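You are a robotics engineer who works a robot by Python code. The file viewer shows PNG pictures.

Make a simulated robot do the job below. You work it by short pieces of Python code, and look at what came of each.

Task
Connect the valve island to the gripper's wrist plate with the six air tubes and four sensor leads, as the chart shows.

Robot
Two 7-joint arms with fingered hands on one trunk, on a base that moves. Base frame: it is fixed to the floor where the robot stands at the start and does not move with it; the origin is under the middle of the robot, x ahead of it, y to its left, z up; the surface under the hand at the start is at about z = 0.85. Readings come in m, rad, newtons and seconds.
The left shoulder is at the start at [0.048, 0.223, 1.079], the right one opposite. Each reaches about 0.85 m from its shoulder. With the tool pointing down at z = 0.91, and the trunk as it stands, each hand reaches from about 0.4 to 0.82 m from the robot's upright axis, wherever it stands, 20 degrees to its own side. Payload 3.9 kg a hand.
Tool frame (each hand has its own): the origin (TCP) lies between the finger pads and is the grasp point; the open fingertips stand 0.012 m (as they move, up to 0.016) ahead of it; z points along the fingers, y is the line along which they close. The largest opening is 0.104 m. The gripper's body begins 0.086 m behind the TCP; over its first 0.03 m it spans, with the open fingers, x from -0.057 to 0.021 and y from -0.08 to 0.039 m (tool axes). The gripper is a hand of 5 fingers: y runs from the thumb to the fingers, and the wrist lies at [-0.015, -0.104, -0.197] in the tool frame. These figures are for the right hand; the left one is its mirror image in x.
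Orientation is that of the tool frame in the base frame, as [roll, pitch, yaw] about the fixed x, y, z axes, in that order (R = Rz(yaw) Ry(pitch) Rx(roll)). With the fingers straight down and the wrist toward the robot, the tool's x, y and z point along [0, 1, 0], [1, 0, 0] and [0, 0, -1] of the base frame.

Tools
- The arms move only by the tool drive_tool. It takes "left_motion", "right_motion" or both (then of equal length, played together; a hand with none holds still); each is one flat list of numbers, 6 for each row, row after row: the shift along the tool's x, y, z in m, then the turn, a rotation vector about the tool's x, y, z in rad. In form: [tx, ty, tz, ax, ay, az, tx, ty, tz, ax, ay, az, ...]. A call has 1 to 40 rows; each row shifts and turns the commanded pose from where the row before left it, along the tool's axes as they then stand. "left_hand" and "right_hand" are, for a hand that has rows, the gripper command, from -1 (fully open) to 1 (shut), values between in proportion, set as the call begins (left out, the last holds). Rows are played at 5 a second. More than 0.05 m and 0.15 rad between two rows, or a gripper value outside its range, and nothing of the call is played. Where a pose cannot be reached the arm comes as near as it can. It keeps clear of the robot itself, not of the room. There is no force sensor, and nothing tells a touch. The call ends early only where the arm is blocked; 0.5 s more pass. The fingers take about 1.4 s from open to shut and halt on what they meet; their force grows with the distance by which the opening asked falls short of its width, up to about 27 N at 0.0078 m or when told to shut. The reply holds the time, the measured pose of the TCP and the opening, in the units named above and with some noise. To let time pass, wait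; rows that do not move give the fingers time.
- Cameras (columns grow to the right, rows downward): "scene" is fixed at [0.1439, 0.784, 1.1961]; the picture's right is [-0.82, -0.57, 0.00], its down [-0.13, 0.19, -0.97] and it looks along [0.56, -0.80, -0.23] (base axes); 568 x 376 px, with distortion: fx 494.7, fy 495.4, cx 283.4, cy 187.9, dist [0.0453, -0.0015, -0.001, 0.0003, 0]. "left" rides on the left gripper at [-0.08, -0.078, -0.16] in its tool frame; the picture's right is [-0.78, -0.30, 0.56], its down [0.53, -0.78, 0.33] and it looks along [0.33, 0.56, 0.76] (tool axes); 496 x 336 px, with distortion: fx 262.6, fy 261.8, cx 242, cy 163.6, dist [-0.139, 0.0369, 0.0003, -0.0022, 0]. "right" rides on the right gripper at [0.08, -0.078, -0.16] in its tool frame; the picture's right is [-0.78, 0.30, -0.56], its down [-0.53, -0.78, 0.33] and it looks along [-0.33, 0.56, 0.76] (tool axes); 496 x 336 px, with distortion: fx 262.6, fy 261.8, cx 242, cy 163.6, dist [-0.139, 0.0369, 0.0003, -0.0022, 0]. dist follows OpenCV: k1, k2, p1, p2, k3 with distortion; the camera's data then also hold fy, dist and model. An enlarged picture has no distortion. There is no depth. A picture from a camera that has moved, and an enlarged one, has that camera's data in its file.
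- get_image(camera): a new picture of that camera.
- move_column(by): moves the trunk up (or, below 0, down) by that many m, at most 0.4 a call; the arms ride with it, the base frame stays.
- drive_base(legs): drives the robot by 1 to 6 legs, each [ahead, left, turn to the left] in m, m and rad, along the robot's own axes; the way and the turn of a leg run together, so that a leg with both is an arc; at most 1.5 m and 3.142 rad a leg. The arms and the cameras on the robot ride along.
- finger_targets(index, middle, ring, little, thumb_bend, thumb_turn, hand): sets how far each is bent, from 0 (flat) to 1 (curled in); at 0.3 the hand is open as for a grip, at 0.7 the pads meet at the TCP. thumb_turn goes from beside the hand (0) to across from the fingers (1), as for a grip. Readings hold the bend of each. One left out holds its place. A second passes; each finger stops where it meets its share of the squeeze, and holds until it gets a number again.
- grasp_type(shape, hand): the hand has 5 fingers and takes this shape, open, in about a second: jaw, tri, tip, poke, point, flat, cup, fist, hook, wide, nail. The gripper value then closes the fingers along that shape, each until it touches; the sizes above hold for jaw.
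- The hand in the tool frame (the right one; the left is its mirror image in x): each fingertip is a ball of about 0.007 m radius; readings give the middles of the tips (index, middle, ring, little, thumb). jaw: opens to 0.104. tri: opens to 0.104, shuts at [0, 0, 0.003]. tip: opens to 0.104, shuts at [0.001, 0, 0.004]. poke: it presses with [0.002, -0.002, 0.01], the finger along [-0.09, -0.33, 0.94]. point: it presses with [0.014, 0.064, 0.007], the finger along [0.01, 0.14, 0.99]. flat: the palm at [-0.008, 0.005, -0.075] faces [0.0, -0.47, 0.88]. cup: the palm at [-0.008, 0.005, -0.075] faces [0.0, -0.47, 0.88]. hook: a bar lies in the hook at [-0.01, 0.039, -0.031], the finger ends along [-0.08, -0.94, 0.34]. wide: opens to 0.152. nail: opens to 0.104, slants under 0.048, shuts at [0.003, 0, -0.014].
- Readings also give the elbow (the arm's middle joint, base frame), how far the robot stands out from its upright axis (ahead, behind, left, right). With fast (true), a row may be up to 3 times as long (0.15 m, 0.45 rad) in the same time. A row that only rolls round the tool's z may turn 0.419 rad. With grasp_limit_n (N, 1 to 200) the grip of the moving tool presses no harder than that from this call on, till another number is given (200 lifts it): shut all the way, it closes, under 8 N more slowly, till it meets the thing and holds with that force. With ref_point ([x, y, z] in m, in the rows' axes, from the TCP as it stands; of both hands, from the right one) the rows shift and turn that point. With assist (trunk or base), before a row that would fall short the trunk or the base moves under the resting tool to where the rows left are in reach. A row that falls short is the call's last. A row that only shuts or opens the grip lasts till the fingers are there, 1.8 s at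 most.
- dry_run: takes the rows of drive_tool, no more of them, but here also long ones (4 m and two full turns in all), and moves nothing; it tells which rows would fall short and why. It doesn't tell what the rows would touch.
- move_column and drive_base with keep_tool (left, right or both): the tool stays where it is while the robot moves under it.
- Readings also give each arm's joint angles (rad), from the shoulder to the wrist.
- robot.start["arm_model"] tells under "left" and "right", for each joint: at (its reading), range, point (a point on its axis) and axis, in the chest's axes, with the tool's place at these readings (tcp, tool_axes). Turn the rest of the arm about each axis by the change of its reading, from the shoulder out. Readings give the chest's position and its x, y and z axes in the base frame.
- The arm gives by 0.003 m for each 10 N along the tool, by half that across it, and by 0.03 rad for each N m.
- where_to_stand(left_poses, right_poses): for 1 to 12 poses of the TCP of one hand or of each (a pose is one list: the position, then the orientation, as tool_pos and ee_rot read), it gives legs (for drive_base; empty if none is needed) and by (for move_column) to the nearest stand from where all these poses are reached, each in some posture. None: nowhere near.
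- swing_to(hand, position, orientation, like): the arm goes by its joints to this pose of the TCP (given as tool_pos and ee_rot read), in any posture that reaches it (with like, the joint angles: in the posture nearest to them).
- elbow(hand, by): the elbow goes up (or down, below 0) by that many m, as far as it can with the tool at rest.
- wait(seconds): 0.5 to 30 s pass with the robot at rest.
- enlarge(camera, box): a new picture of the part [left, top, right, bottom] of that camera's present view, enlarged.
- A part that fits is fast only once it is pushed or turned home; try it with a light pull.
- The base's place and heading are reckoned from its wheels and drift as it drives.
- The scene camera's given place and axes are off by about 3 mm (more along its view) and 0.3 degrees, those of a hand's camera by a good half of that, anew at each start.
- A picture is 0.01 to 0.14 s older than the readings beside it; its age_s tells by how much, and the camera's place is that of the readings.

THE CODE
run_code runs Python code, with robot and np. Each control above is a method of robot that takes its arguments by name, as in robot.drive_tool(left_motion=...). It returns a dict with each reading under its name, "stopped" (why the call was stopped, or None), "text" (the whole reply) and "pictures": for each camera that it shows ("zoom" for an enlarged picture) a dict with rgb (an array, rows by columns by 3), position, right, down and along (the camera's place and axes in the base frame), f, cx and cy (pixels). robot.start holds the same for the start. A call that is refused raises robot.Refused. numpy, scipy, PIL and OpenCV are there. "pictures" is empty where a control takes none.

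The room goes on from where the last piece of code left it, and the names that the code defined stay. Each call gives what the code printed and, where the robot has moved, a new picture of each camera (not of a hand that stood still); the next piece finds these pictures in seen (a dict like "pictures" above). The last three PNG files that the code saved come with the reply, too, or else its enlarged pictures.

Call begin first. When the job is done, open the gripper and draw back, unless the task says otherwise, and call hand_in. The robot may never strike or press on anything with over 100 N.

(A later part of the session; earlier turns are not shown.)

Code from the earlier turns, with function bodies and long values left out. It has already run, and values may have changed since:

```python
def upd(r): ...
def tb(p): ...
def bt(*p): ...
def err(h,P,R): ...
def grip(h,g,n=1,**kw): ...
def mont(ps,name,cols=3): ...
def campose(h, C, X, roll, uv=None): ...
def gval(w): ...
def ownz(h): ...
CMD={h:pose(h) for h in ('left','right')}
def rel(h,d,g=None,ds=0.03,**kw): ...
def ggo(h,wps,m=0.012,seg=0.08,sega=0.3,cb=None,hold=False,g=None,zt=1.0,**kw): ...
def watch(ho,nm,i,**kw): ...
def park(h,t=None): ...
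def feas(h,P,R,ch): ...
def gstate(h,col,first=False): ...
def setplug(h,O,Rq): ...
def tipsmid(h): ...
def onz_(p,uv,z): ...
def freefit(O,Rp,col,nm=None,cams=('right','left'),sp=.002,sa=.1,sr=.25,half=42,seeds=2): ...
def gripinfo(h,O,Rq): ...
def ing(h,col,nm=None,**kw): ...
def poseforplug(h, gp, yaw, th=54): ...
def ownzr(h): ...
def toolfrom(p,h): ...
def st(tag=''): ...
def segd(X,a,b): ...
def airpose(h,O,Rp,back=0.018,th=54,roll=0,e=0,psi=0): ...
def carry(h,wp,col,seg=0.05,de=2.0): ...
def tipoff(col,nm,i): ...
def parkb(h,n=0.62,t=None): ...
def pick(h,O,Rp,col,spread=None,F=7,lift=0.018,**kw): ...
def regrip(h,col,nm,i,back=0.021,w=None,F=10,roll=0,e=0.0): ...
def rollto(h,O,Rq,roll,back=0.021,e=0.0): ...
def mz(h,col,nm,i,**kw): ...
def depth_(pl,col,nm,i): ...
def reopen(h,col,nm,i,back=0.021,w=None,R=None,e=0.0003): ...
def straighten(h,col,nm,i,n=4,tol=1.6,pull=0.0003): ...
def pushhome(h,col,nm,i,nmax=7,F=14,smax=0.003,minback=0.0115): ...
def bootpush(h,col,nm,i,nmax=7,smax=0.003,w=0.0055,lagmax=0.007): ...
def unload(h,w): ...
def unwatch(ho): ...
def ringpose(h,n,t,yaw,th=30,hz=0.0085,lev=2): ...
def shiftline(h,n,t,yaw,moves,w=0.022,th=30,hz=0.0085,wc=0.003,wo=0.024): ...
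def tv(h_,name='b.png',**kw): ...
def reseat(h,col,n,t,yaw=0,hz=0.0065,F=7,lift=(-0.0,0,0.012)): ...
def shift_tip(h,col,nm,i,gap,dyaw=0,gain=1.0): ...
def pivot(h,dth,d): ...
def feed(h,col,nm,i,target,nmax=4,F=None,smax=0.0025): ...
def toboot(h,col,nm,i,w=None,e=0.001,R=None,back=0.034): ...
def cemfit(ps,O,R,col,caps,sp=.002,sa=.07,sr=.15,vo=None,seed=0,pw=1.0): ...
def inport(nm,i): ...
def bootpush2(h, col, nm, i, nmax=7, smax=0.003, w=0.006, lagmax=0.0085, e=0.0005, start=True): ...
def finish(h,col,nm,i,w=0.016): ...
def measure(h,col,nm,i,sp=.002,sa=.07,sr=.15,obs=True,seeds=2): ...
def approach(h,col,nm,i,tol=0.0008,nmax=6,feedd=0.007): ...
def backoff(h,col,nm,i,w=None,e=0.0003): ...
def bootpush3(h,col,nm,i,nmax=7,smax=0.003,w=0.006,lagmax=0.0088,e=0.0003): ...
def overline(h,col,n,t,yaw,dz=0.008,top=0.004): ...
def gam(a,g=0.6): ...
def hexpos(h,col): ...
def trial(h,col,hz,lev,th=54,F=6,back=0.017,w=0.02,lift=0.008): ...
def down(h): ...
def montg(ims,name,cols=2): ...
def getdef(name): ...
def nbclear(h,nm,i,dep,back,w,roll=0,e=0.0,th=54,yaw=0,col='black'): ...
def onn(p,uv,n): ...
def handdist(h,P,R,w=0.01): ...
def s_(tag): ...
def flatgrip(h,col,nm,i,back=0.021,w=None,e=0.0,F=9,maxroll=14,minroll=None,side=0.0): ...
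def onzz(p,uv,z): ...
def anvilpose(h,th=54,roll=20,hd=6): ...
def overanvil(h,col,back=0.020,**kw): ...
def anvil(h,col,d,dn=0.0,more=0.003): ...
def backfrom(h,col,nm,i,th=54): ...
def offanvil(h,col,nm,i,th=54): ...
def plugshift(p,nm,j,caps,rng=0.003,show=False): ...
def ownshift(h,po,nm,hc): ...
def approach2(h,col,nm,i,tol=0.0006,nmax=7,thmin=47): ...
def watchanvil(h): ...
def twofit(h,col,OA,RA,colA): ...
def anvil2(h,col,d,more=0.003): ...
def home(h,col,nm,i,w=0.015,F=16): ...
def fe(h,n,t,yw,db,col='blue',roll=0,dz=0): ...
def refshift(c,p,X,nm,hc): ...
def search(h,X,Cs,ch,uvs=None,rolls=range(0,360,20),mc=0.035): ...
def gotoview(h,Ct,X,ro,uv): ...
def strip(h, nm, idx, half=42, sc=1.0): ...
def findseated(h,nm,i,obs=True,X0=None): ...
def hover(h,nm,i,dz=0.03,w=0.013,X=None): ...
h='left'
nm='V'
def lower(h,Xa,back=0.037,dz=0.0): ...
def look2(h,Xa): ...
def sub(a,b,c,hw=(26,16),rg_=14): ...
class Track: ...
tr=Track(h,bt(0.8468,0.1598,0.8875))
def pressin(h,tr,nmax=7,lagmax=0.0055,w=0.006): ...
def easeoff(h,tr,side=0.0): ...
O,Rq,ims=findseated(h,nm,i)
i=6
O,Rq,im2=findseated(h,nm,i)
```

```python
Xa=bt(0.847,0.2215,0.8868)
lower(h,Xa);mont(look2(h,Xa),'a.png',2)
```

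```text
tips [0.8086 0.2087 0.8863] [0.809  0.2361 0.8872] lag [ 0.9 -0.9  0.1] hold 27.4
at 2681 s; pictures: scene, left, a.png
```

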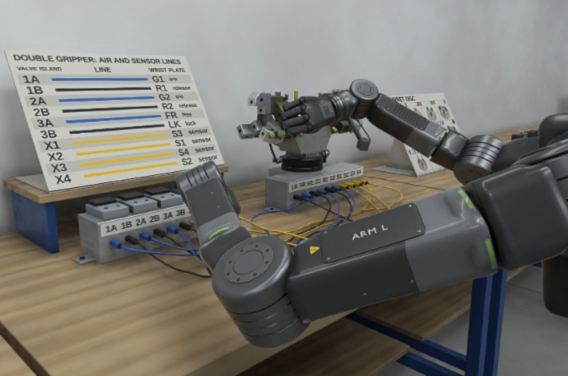

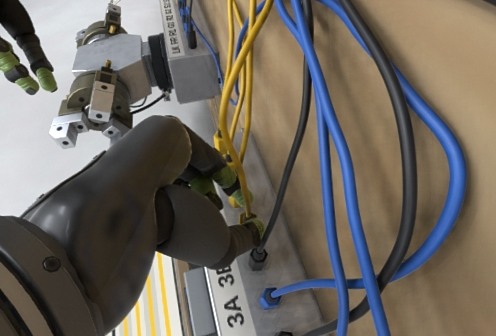

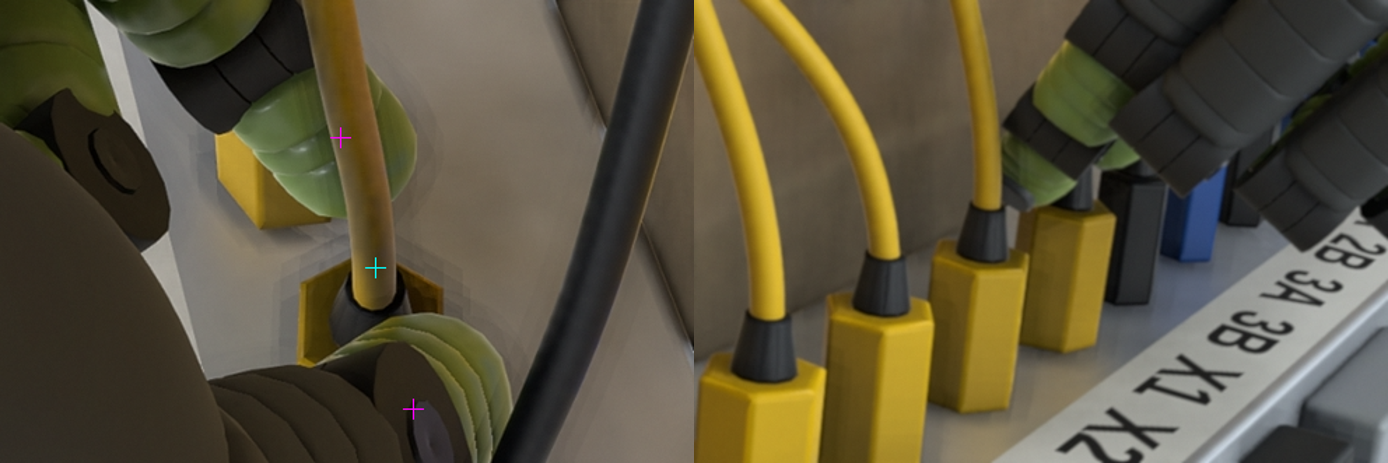

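```python
tr=Track(h,bt(0.847,0.2205,0.8878));tr('start')
rel(h,(0.003,-0.0003,0),ds=0.002,k=0,quiet=True);grip(h,gval(0.006),3,grasp_limit_n=4)
pressin(h,tr)
O,Rq,ims=findseated(h,nm,i,X0=bt(0.847,0.221,0.8868));mont(ims,'a.png',2)
```

```text
start plug moved in -0.01 mm (match 1.00 1.00, ref [-0. -0.]) lag 0.9 hold 27.4 tips [-38.2   1.9  -1.1]
push plug moved in 0.11 mm (match 0.99 1.00, ref [0.2 0.1]) lag 0.8 hold 21.1 tips [-33.2   1.6  -0.6]
push plug moved in 0.26 mm (match 0.99 0.99, ref [-1.6  0.8]) lag 2.5 hold 18.9 tips [-33.3   1.6   0.2]
push plug moved in 0.25 mm (match 0.99 0.98, ref [-1.4  1.7]) lag 2.0 hold 18.9 tips [-30.8   1.5  -0.2]
left at [0.8141 0.2194 0.8898] err mm [ 3.7  2.1 -0.6] deg [ 0.1 -0.4  0.3] w 0.0031
push plug moved in 0.57 mm (match 0.99 0.99, ref [-2.2  1.8]) lag 3.7 hold 18.9 tips [-30.4   1.1  -0.5]
left at [0.8139 0.2191 0.8895] err mm [ 5.9  2.7 -0.3] deg [ 0.1 -0.6  0.3] w 0.0032
push plug moved in 0.63 mm (match 0.99 0.99, ref [-2.5  2.1]) lag 5.9 hold 18.9 tips [-30.7   0.7  -0.8]
X1 O [0.8475 0.2215 0.8866] yaw -1.4 pitch -0.3 roll 17 vs map mm [ 0.7 -0.8 -0.1] [24, 112] [24, 112] [-0.   0.  -0.2 -0.2] [67, 66, 60]
at 2688 s; pictures: scene, left, a.png
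```

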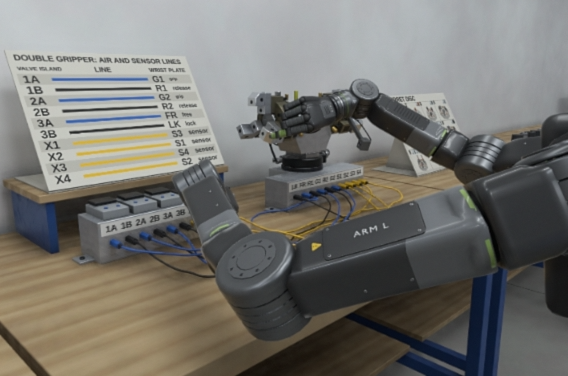

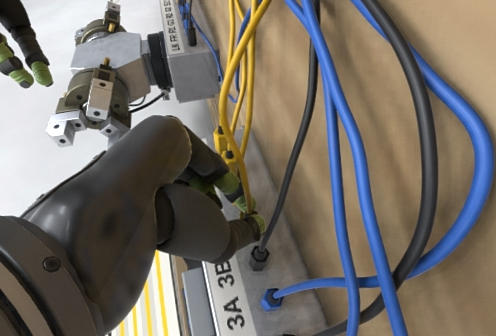

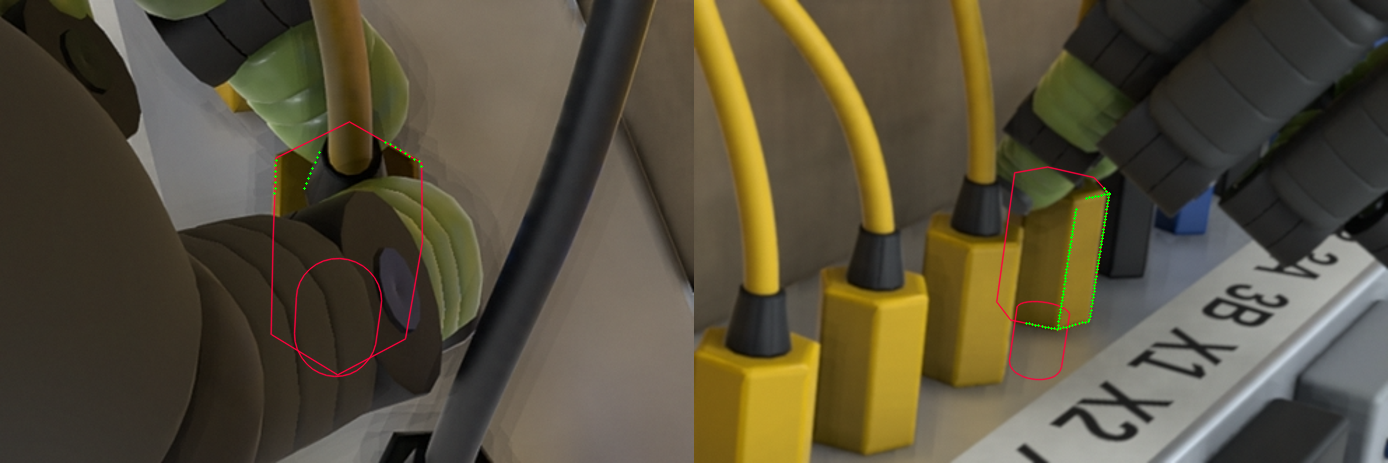

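```python
rel(h,(0.0003,-0.0015,0),ds=0.001,k=0,quiet=True);tr('side')
tr.ims=[];easeoff(h,tr)
ims=[]
for j in (6,7): ims+=findseated(h,nm,j)[2]
mont(ims,'a.png',2)
```

```text
left at [0.8148 0.218  0.8913] err mm [ 5.3  2.3 -2.1] deg [ 0.1 -0.6  0.3] w 0.0034
side plug moved in 0.75 mm (match 0.99 0.99, ref [-3.   2.2]) lag 5.3 hold 18.4 tips [-30.3  -0.6   0.4]
off plug moved in 0.75 mm (match 0.98 1.00, ref [-0.2 -0. ]) lag -0.4 hold 24.8 tips [-35.   -0.3   1.5]
clear plug moved in 0.75 mm (match 0.98 0.99, ref [-0.5  0.1]) lag -0.0 hold 24.8 tips [-37.3  -0.9  30.5]
X1 O [0.8481 0.2224 0.8871] yaw -0.5 pitch -0.5 roll 16 vs map mm [1.3 0.1 0.3] [233, 171] [235, 187] [-0.   0.  -0.4 -1.3] [188, 188, 187]
X2 O [0.8484 0.1922 0.8873] yaw -1.0 pitch 0.2 roll -27 vs map mm [ 1.6 -0.1  0.6] [200, 190] [205, 193] [-0.1  0.  -0.8 -1.6] [167, 166, 166]
at 2694 s; pictures: scene, left, a.png
```

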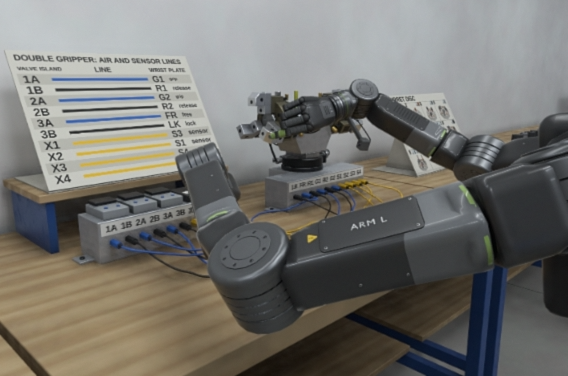

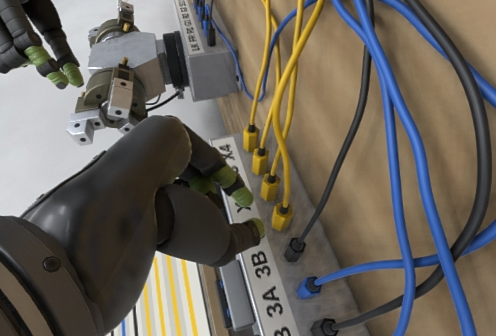

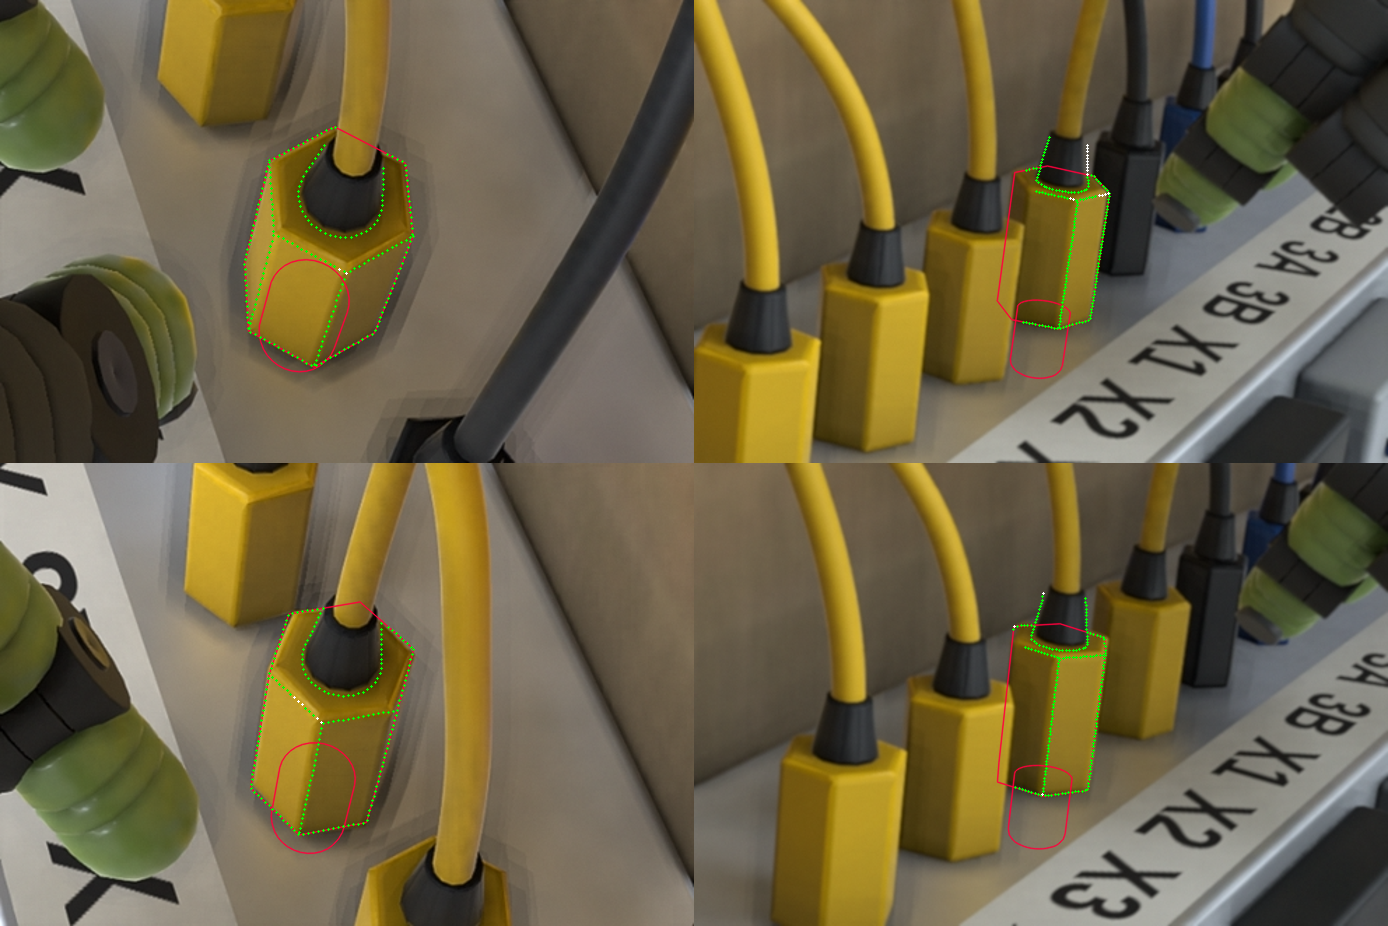

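```python
unwatch('right');park('left');park('right')
h='right';nm='W';i=8
hover(h,nm,i);watch('left',nm,7,az=60)
O,Rq,ims=findseated(h,nm,8);O2,Rq2,im2=findseated(h,nm,7);mont(ims+im2,'a.png',2)
```

```text
S3 O [ 0.8469 -0.3279  0.8865] yaw 1.8 pitch 0.6 roll -1 vs map mm [-0.9 -0.5 -0.2] [228, 235] [231, 247] [ 0.  -0.   0.4 -1.4] [188, 178, 177]
S2 O [ 0.8469 -0.2977  0.8869] yaw 3.0 pitch 0.4 roll 24 vs map mm [-0.9 -0.2  0.1] [197, 196] [200, 206] [ 0.  -0.   0.2 -1.7] [169, 168, 168]
at 2716 s; pictures: scene, right, left, a.png
```

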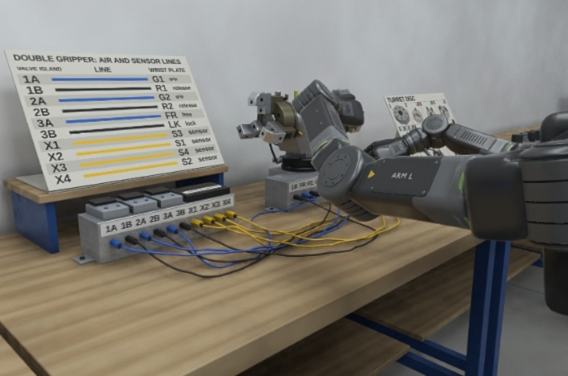

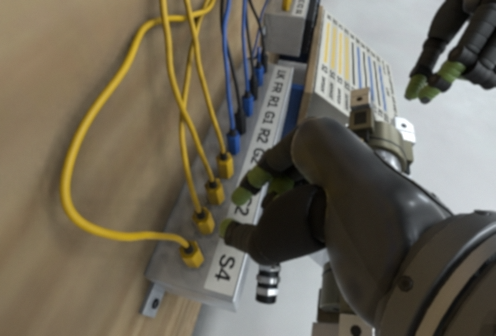

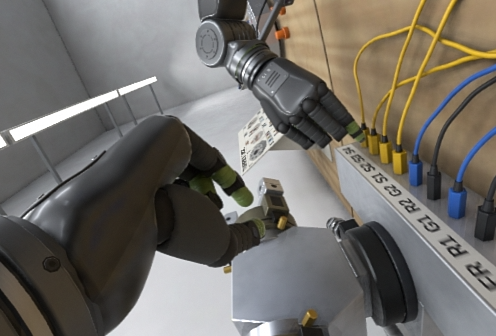

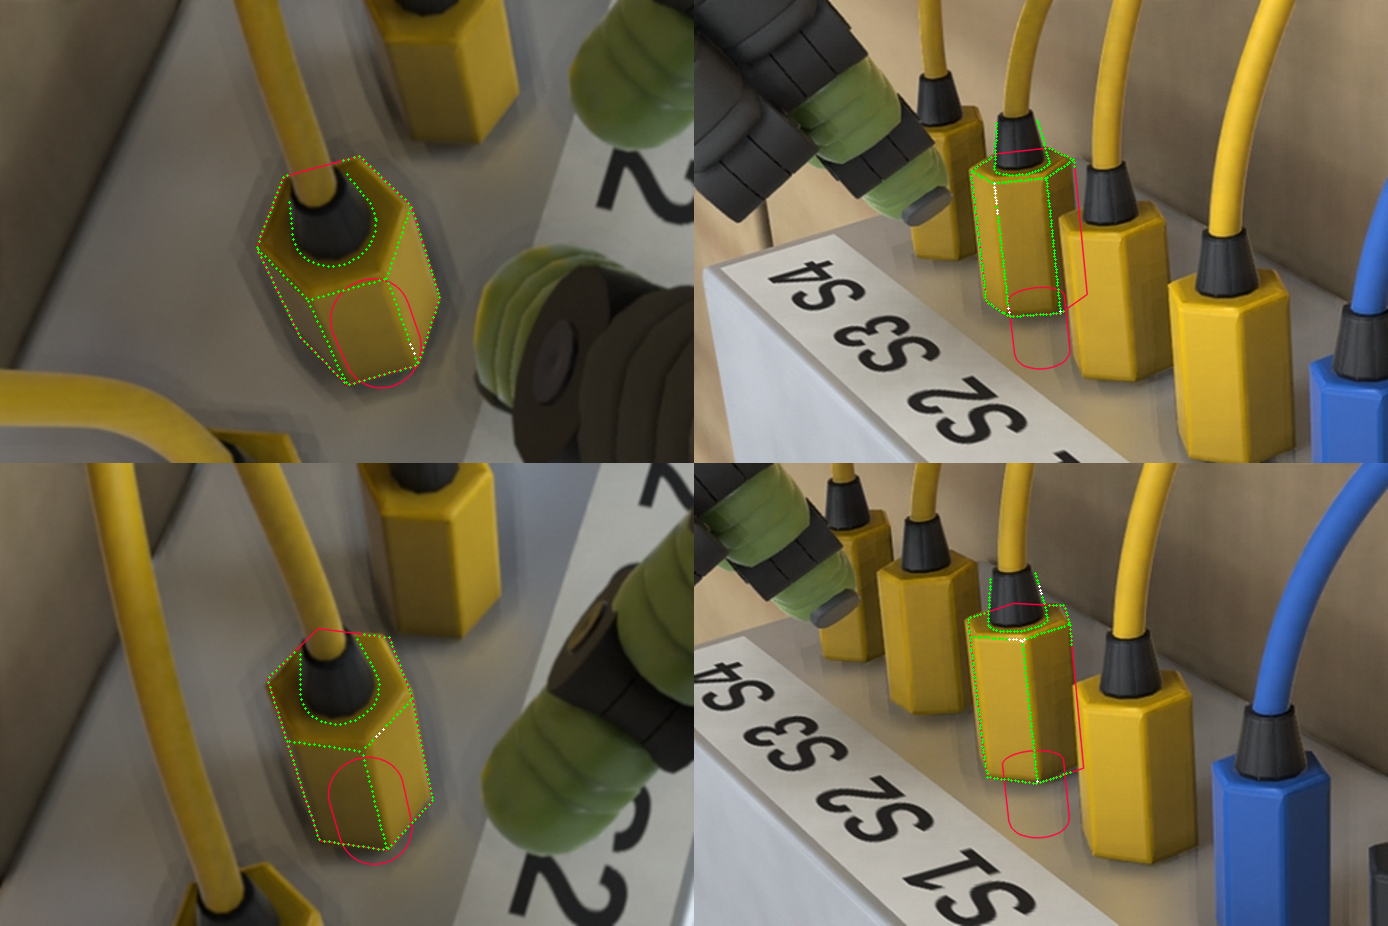

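```python
Xa=bt(0.847,-0.328,0.8865)
lower(h,Xa);mont(look2(h,Xa),'a.png',2)
```

```text
tips [ 0.8098 -0.3142  0.8886] [ 0.8081 -0.3427  0.8882] lag [ 0.4  0.1 -1.5] hold 28.6
at 2719 s; pictures: scene, right, a.png
```

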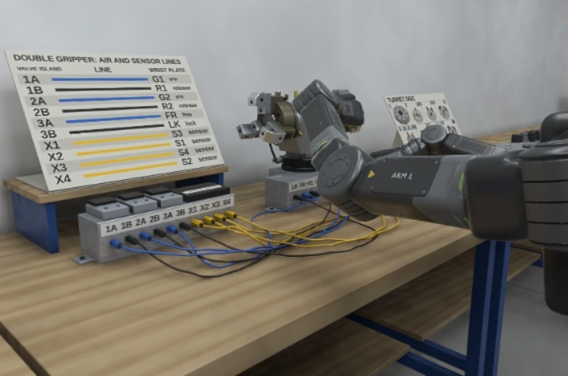

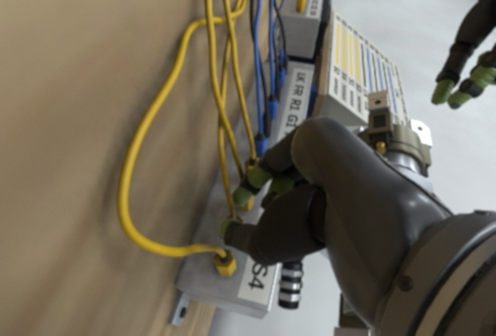

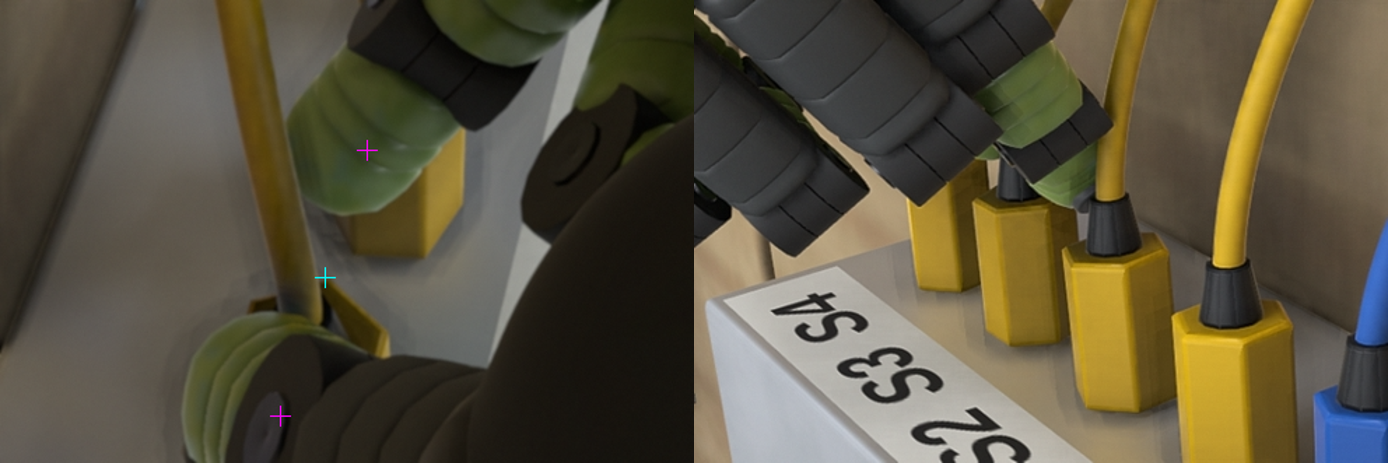

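```python
rel(h,(0,-0.0028,-0.001),ds=0.002,k=0,quiet=True);grip(h,None,1);a_=look2(h,Xa)
Xt=bt(0.847,-0.330,0.887)
tr=Track(h,bt(0.847,-0.3275,0.8868));tr('start')
rel(h,(0.003,0,0),ds=0.002,k=0,quiet=True);grip(h,gval(0.006),3,grasp_limit_n=4)
pressin(h,tr)
O,Rq,ims=findseated(h,nm,i);mont(a_+ims,'a.png',2)
```

```text
tips [ 0.8103 -0.3163  0.8861] [ 0.8087 -0.3448  0.8857] lag [-0.2 -0.6 -0. ] hold 28.6
start plug moved in -0.01 mm (match 1.00 1.00, ref [-0.  0.]) lag -0.2 hold 28.6 tips [-37.5  -3.1  -0.9]
push plug moved in 0.23 mm (match 0.99 0.99, ref [0.5 1.1]) lag 2.2 hold 17.7 tips [-35.7  -1.6  -0.7]
push plug moved in 0.31 mm (match 0.99 0.99, ref [1.  0.6]) lag 1.5 hold 18.7 tips [-32.1  -2.1  -1. ]
push plug moved in 0.28 mm (match 0.99 0.99, ref [0.2 0.8]) lag 3.0 hold 18.7 tips [-31.3  -2.8  -1.4]
right at [ 0.8135 -0.3317  0.8879] err mm [ 4.3  0.5 -0. ] deg [-0.1 -0.1 -0.2] w 0.0028
push plug moved in 0.31 mm (match 0.99 0.99, ref [1.6 2. ]) lag 4.3 hold 17.1 tips [-30.9  -4.7  -2. ]
right at [ 0.8135 -0.332   0.888 ] err mm [ 6.2  0.6 -0.1] deg [-0.1 -0.4 -0.1] w 0.0029
push plug moved in 0.39 mm (match 0.98 0.99, ref [2.7 3.1]) lag 6.2 hold 17.8 tips [-31.3  -5.4  -2.1]
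S3 O [ 0.847  -0.3266  0.8861] yaw -0.1 pitch 1.3 roll -1 vs map mm [-0.9  0.9 -0.6] [18, 117] [40, 120] [-0.  -0.  -1.   0.3] [59, 58, 47]
at 2726 s; pictures: scene, right, a.png
```

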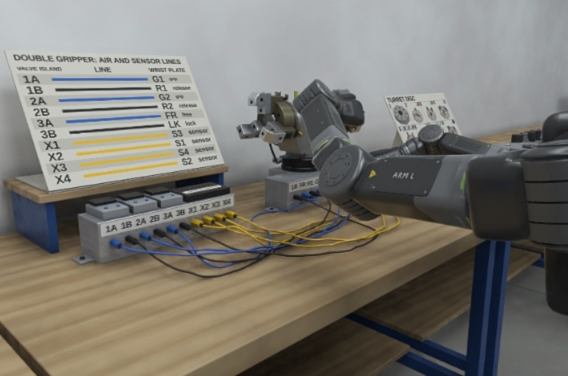

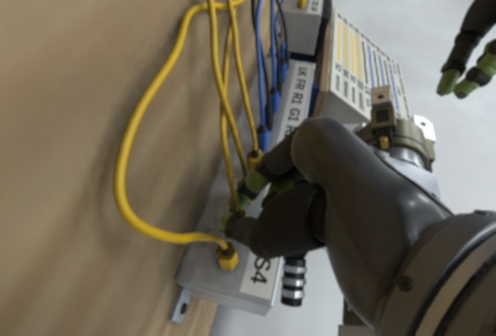

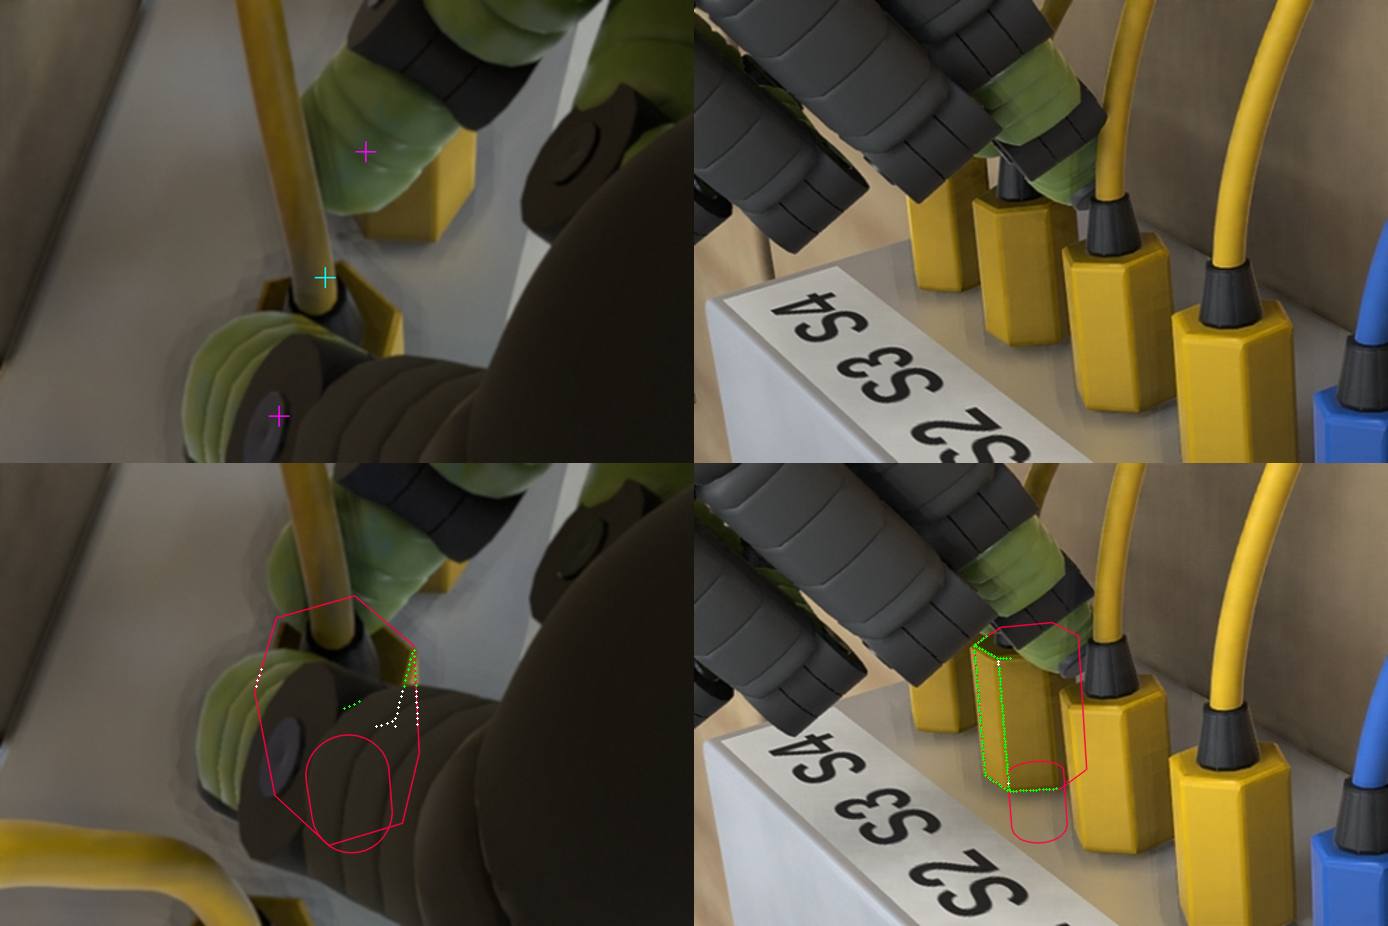

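```python
tr.ims=[];easeoff(h,tr)
a_=findseated(h,nm,8)[2]
i=7;Xa=bt(0.847,-0.3005,0.8858);hover(h,nm,i,X=Xa);lower(h,Xa);mont(a_+look2(h,Xa),'a.png',2)
```

```text
off plug moved in 0.42 mm (match 0.99 0.99, ref [0.4 0.1]) lag -0.5 hold 24.5 tips [-36.6  -3.8  -0.5]
clear plug moved in 0.51 mm (match 0.98 0.99, ref [0.5 0. ]) lag 0.3 hold 24.5 tips [-39.4  -3.8  28.9]
S3 O [ 0.8484 -0.3273  0.8867] yaw 0.4 pitch -0.3 roll -1 vs map mm [ 0.6  0.1 -0.1] [232, 226] [234, 237] [ 0.  -0.   0.3 -0.5] [188, 188, 187]
tips [ 0.8093 -0.2856  0.8856] [ 0.8101 -0.313   0.8857] lag [-0.4 -1.1 -0.3] hold 27.4
at 2734 s; pictures: scene, right, a.png
```

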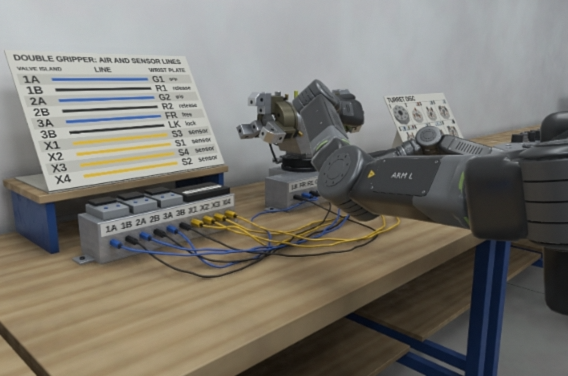

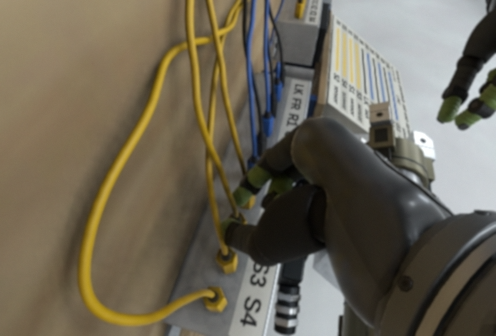

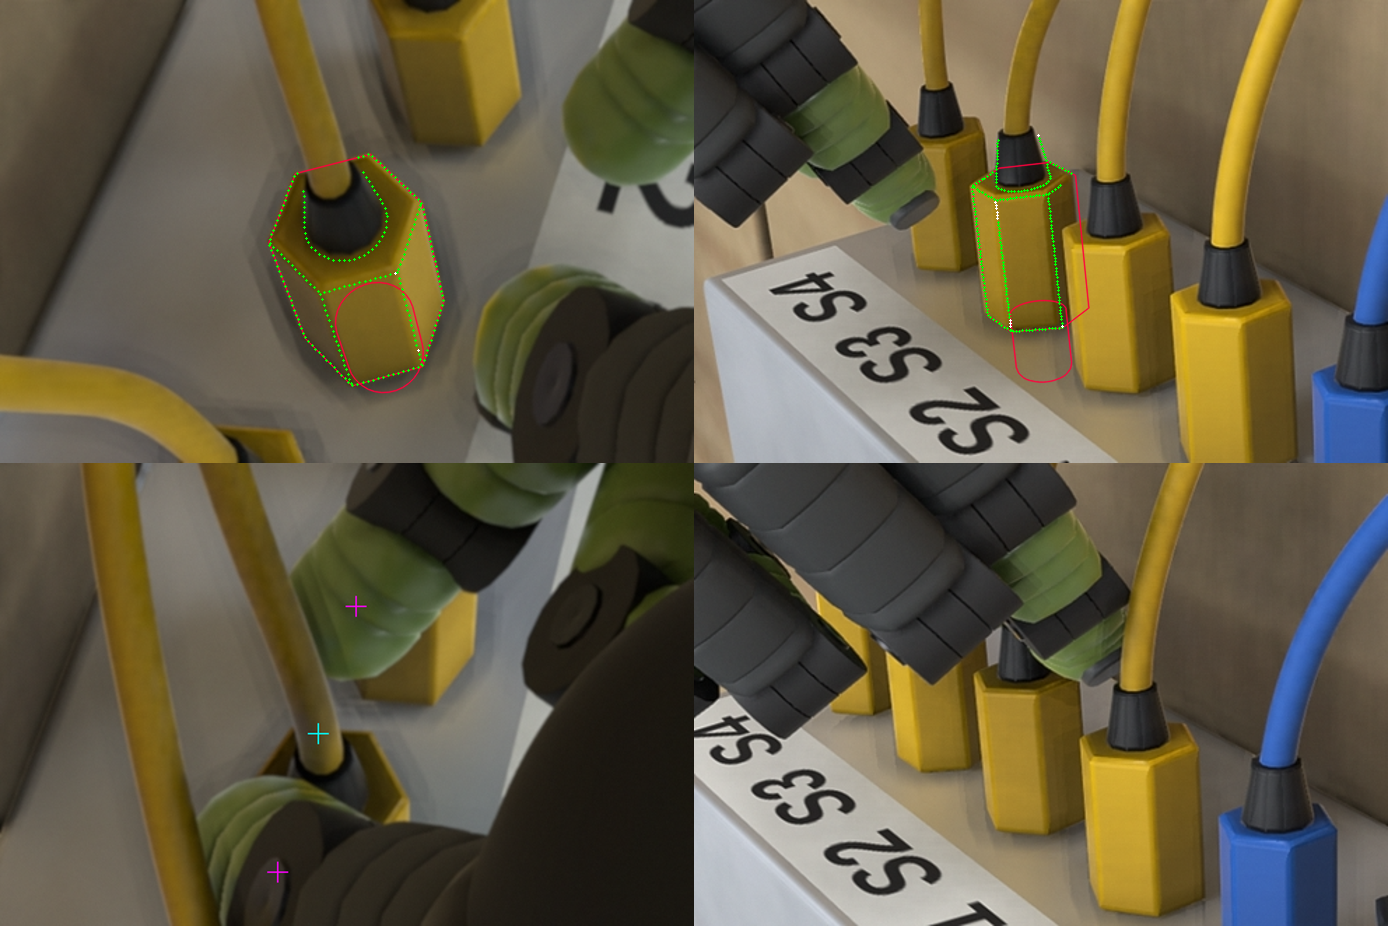

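```python
tr=Track(h,bt(0.847,-0.2975,0.8868));tr('start')
rel(h,(0.003,0.0003,0.0005),ds=0.002,k=0,quiet=True);grip(h,gval(0.006),3,grasp_limit_n=4)
pressin(h,tr)
easeoff(h,tr)
ims=[]
for j in (7,6,8): ims+=findseated(h,nm,j)[2]
mont(ims[:2],'a.png',2)
```

```text
start plug moved in -0.00 mm (match 1.00 1.00, ref [ 0. -0.]) lag -0.4 hold 27.4 tips [-37.3  -1.8  -1.1]
push plug moved in 0.34 mm (match 1.00 1.00, ref [0.3 0.8]) lag 0.6 hold 18.7 tips [-33.   -2.8  -0.1]
push plug moved in 0.32 mm (match 1.00 1.00, ref [1.2 1. ]) lag 2.2 hold 18.3 tips [-32.6  -3.5   0.3]
push plug moved in 0.27 mm (match 0.99 0.99, ref [1.4 1.8]) lag 2.8 hold 18.3 tips [-31.3  -3.   -0.5]
right at [ 0.814  -0.2997  0.8908] err mm [ 3.7 -0.9 -2.1] deg [-0.1 -0.3  0.1] w 0.0021
push plug moved in 0.42 mm (match 0.99 0.99, ref [1.5 2.2]) lag 3.7 hold 18.2 tips [-30.5  -2.7   0.8]
right at [ 0.8145 -0.2996  0.8908] err mm [ 5.2 -1.2 -2.1] deg [-0.1 -0.3  0.1] w 0.0023
push plug moved in 0.41 mm (match 0.99 0.98, ref [2.9 3.6]) lag 5.2 hold 18.2 tips [-29.9  -2.6   0.4]
right at [ 0.8151 -0.299   0.8889] err mm [ 6.6 -2.  -0.2] deg [-0.1 -0.5 -0.1] w 0.0027
push plug moved in 0.44 mm (match 0.99 0.98, ref [4.7 4.7]) lag 6.6 hold 18.7 tips [-29.6  -2.1  -1.9]
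off plug moved in 0.44 mm (match 0.99 1.00, ref [-0.3 -0. ]) lag -0.7 hold 19.3 tips [-35.6  -3.    1.5]
clear plug moved in 0.56 mm (match 0.99 0.98, ref [0.3 0.2]) lag 0.5 hold 26.2 tips [-37.6  -2.4  29.9]
S2 O [ 0.8476 -0.2969  0.8871] yaw -0.3 pitch 0.4 roll 25 vs map mm [-0.2  0.6  0.3] [201, 194] [201, 204] [ 0.  -0.1 -0.1 -0.8] [182, 181, 181]
S1 O [ 0.8469 -0.2667  0.8873] yaw 1.5 pitch 0.4 roll 27 vs map mm [-0.9  0.7  0.6] [197, 200] [205, 218] [ 0.  -0.1 -0.2 -0.7] [177, 176, 175]
S3 O [ 0.8477 -0.3271  0.887 ] yaw 0.8 pitch 0.1 roll 3 vs map mm [-0.2  0.4  0.3] [185, 133] [204, 143] [-0.  -0.  -0.2 -0.7] [151, 149, 149]
at 2747 s; pictures: scene, right, a.png
```

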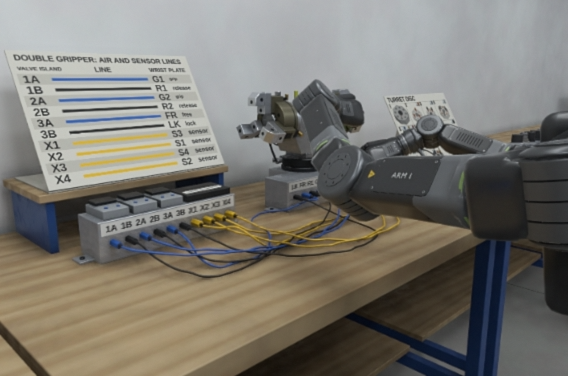

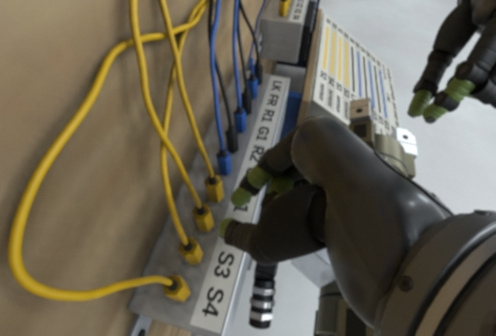

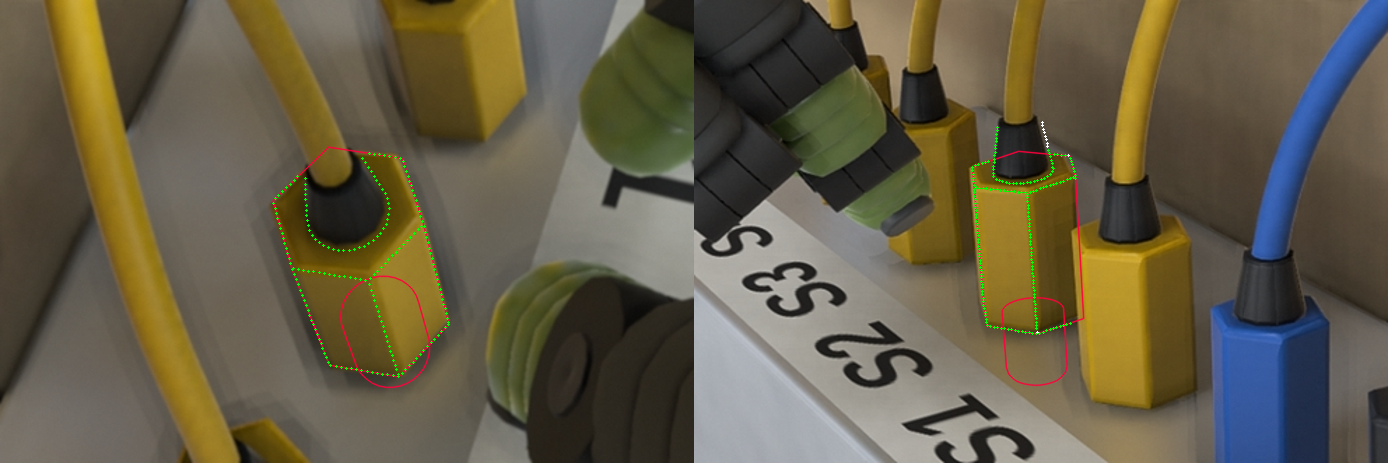

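```python
unwatch('left');park('right');park('left')
def inspectW():
    gotoview('right',(0.835,-0.145,1.19),bt(0.845,-0.145,0.8867),50,(110,250));a_=strip('right','W',range(5))
    P,R=campose('right',bt(0.835,-0.29,1.19),bt(0.845,-0.29,0.8867),50,(110,250))
    ggo('right',[(P,R)],m=0.03,ds=0.04,da=0.14,zt=1.25);upd(robot.wait(seconds=0.5));a_+=strip('right','W',range(5,10))
    P,R=CMD['right'];ggo('right',[(bt(0.72,-0.30,1.04),R)],m=0.03,ds=0.04,da=0.14,zt=1.25);park('right');return a_
def inspectV():
    gotoview('left',(0.835,0.345,1.19),bt(0.845,0.345,0.8867),310,(374,250));a_=strip('left','V',range(5))
    P,R=campose('left',bt(0.835,0.19,1.19),bt(0.845,0.19,0.8867),315,(374,250))
    ggo('left',[(P,R)],m=0.03,ds=0.04,da=0.14,zt=1.25);upd(robot.wait(seconds=0.5));a_+=strip('left','V',range(5,10))
    P,R=CMD['left'];ggo('left',[(bt(0.72,0.30,1.04),R)],m=0.03,ds=0.04,da=0.14,zt=1.25);park('left');return a_
mont(inspectV(),'a.png',5);mont(inspectW(),'b.png',5)
```

```text
at 2814 s; pictures: scene, right, left, a.png, b.png
```

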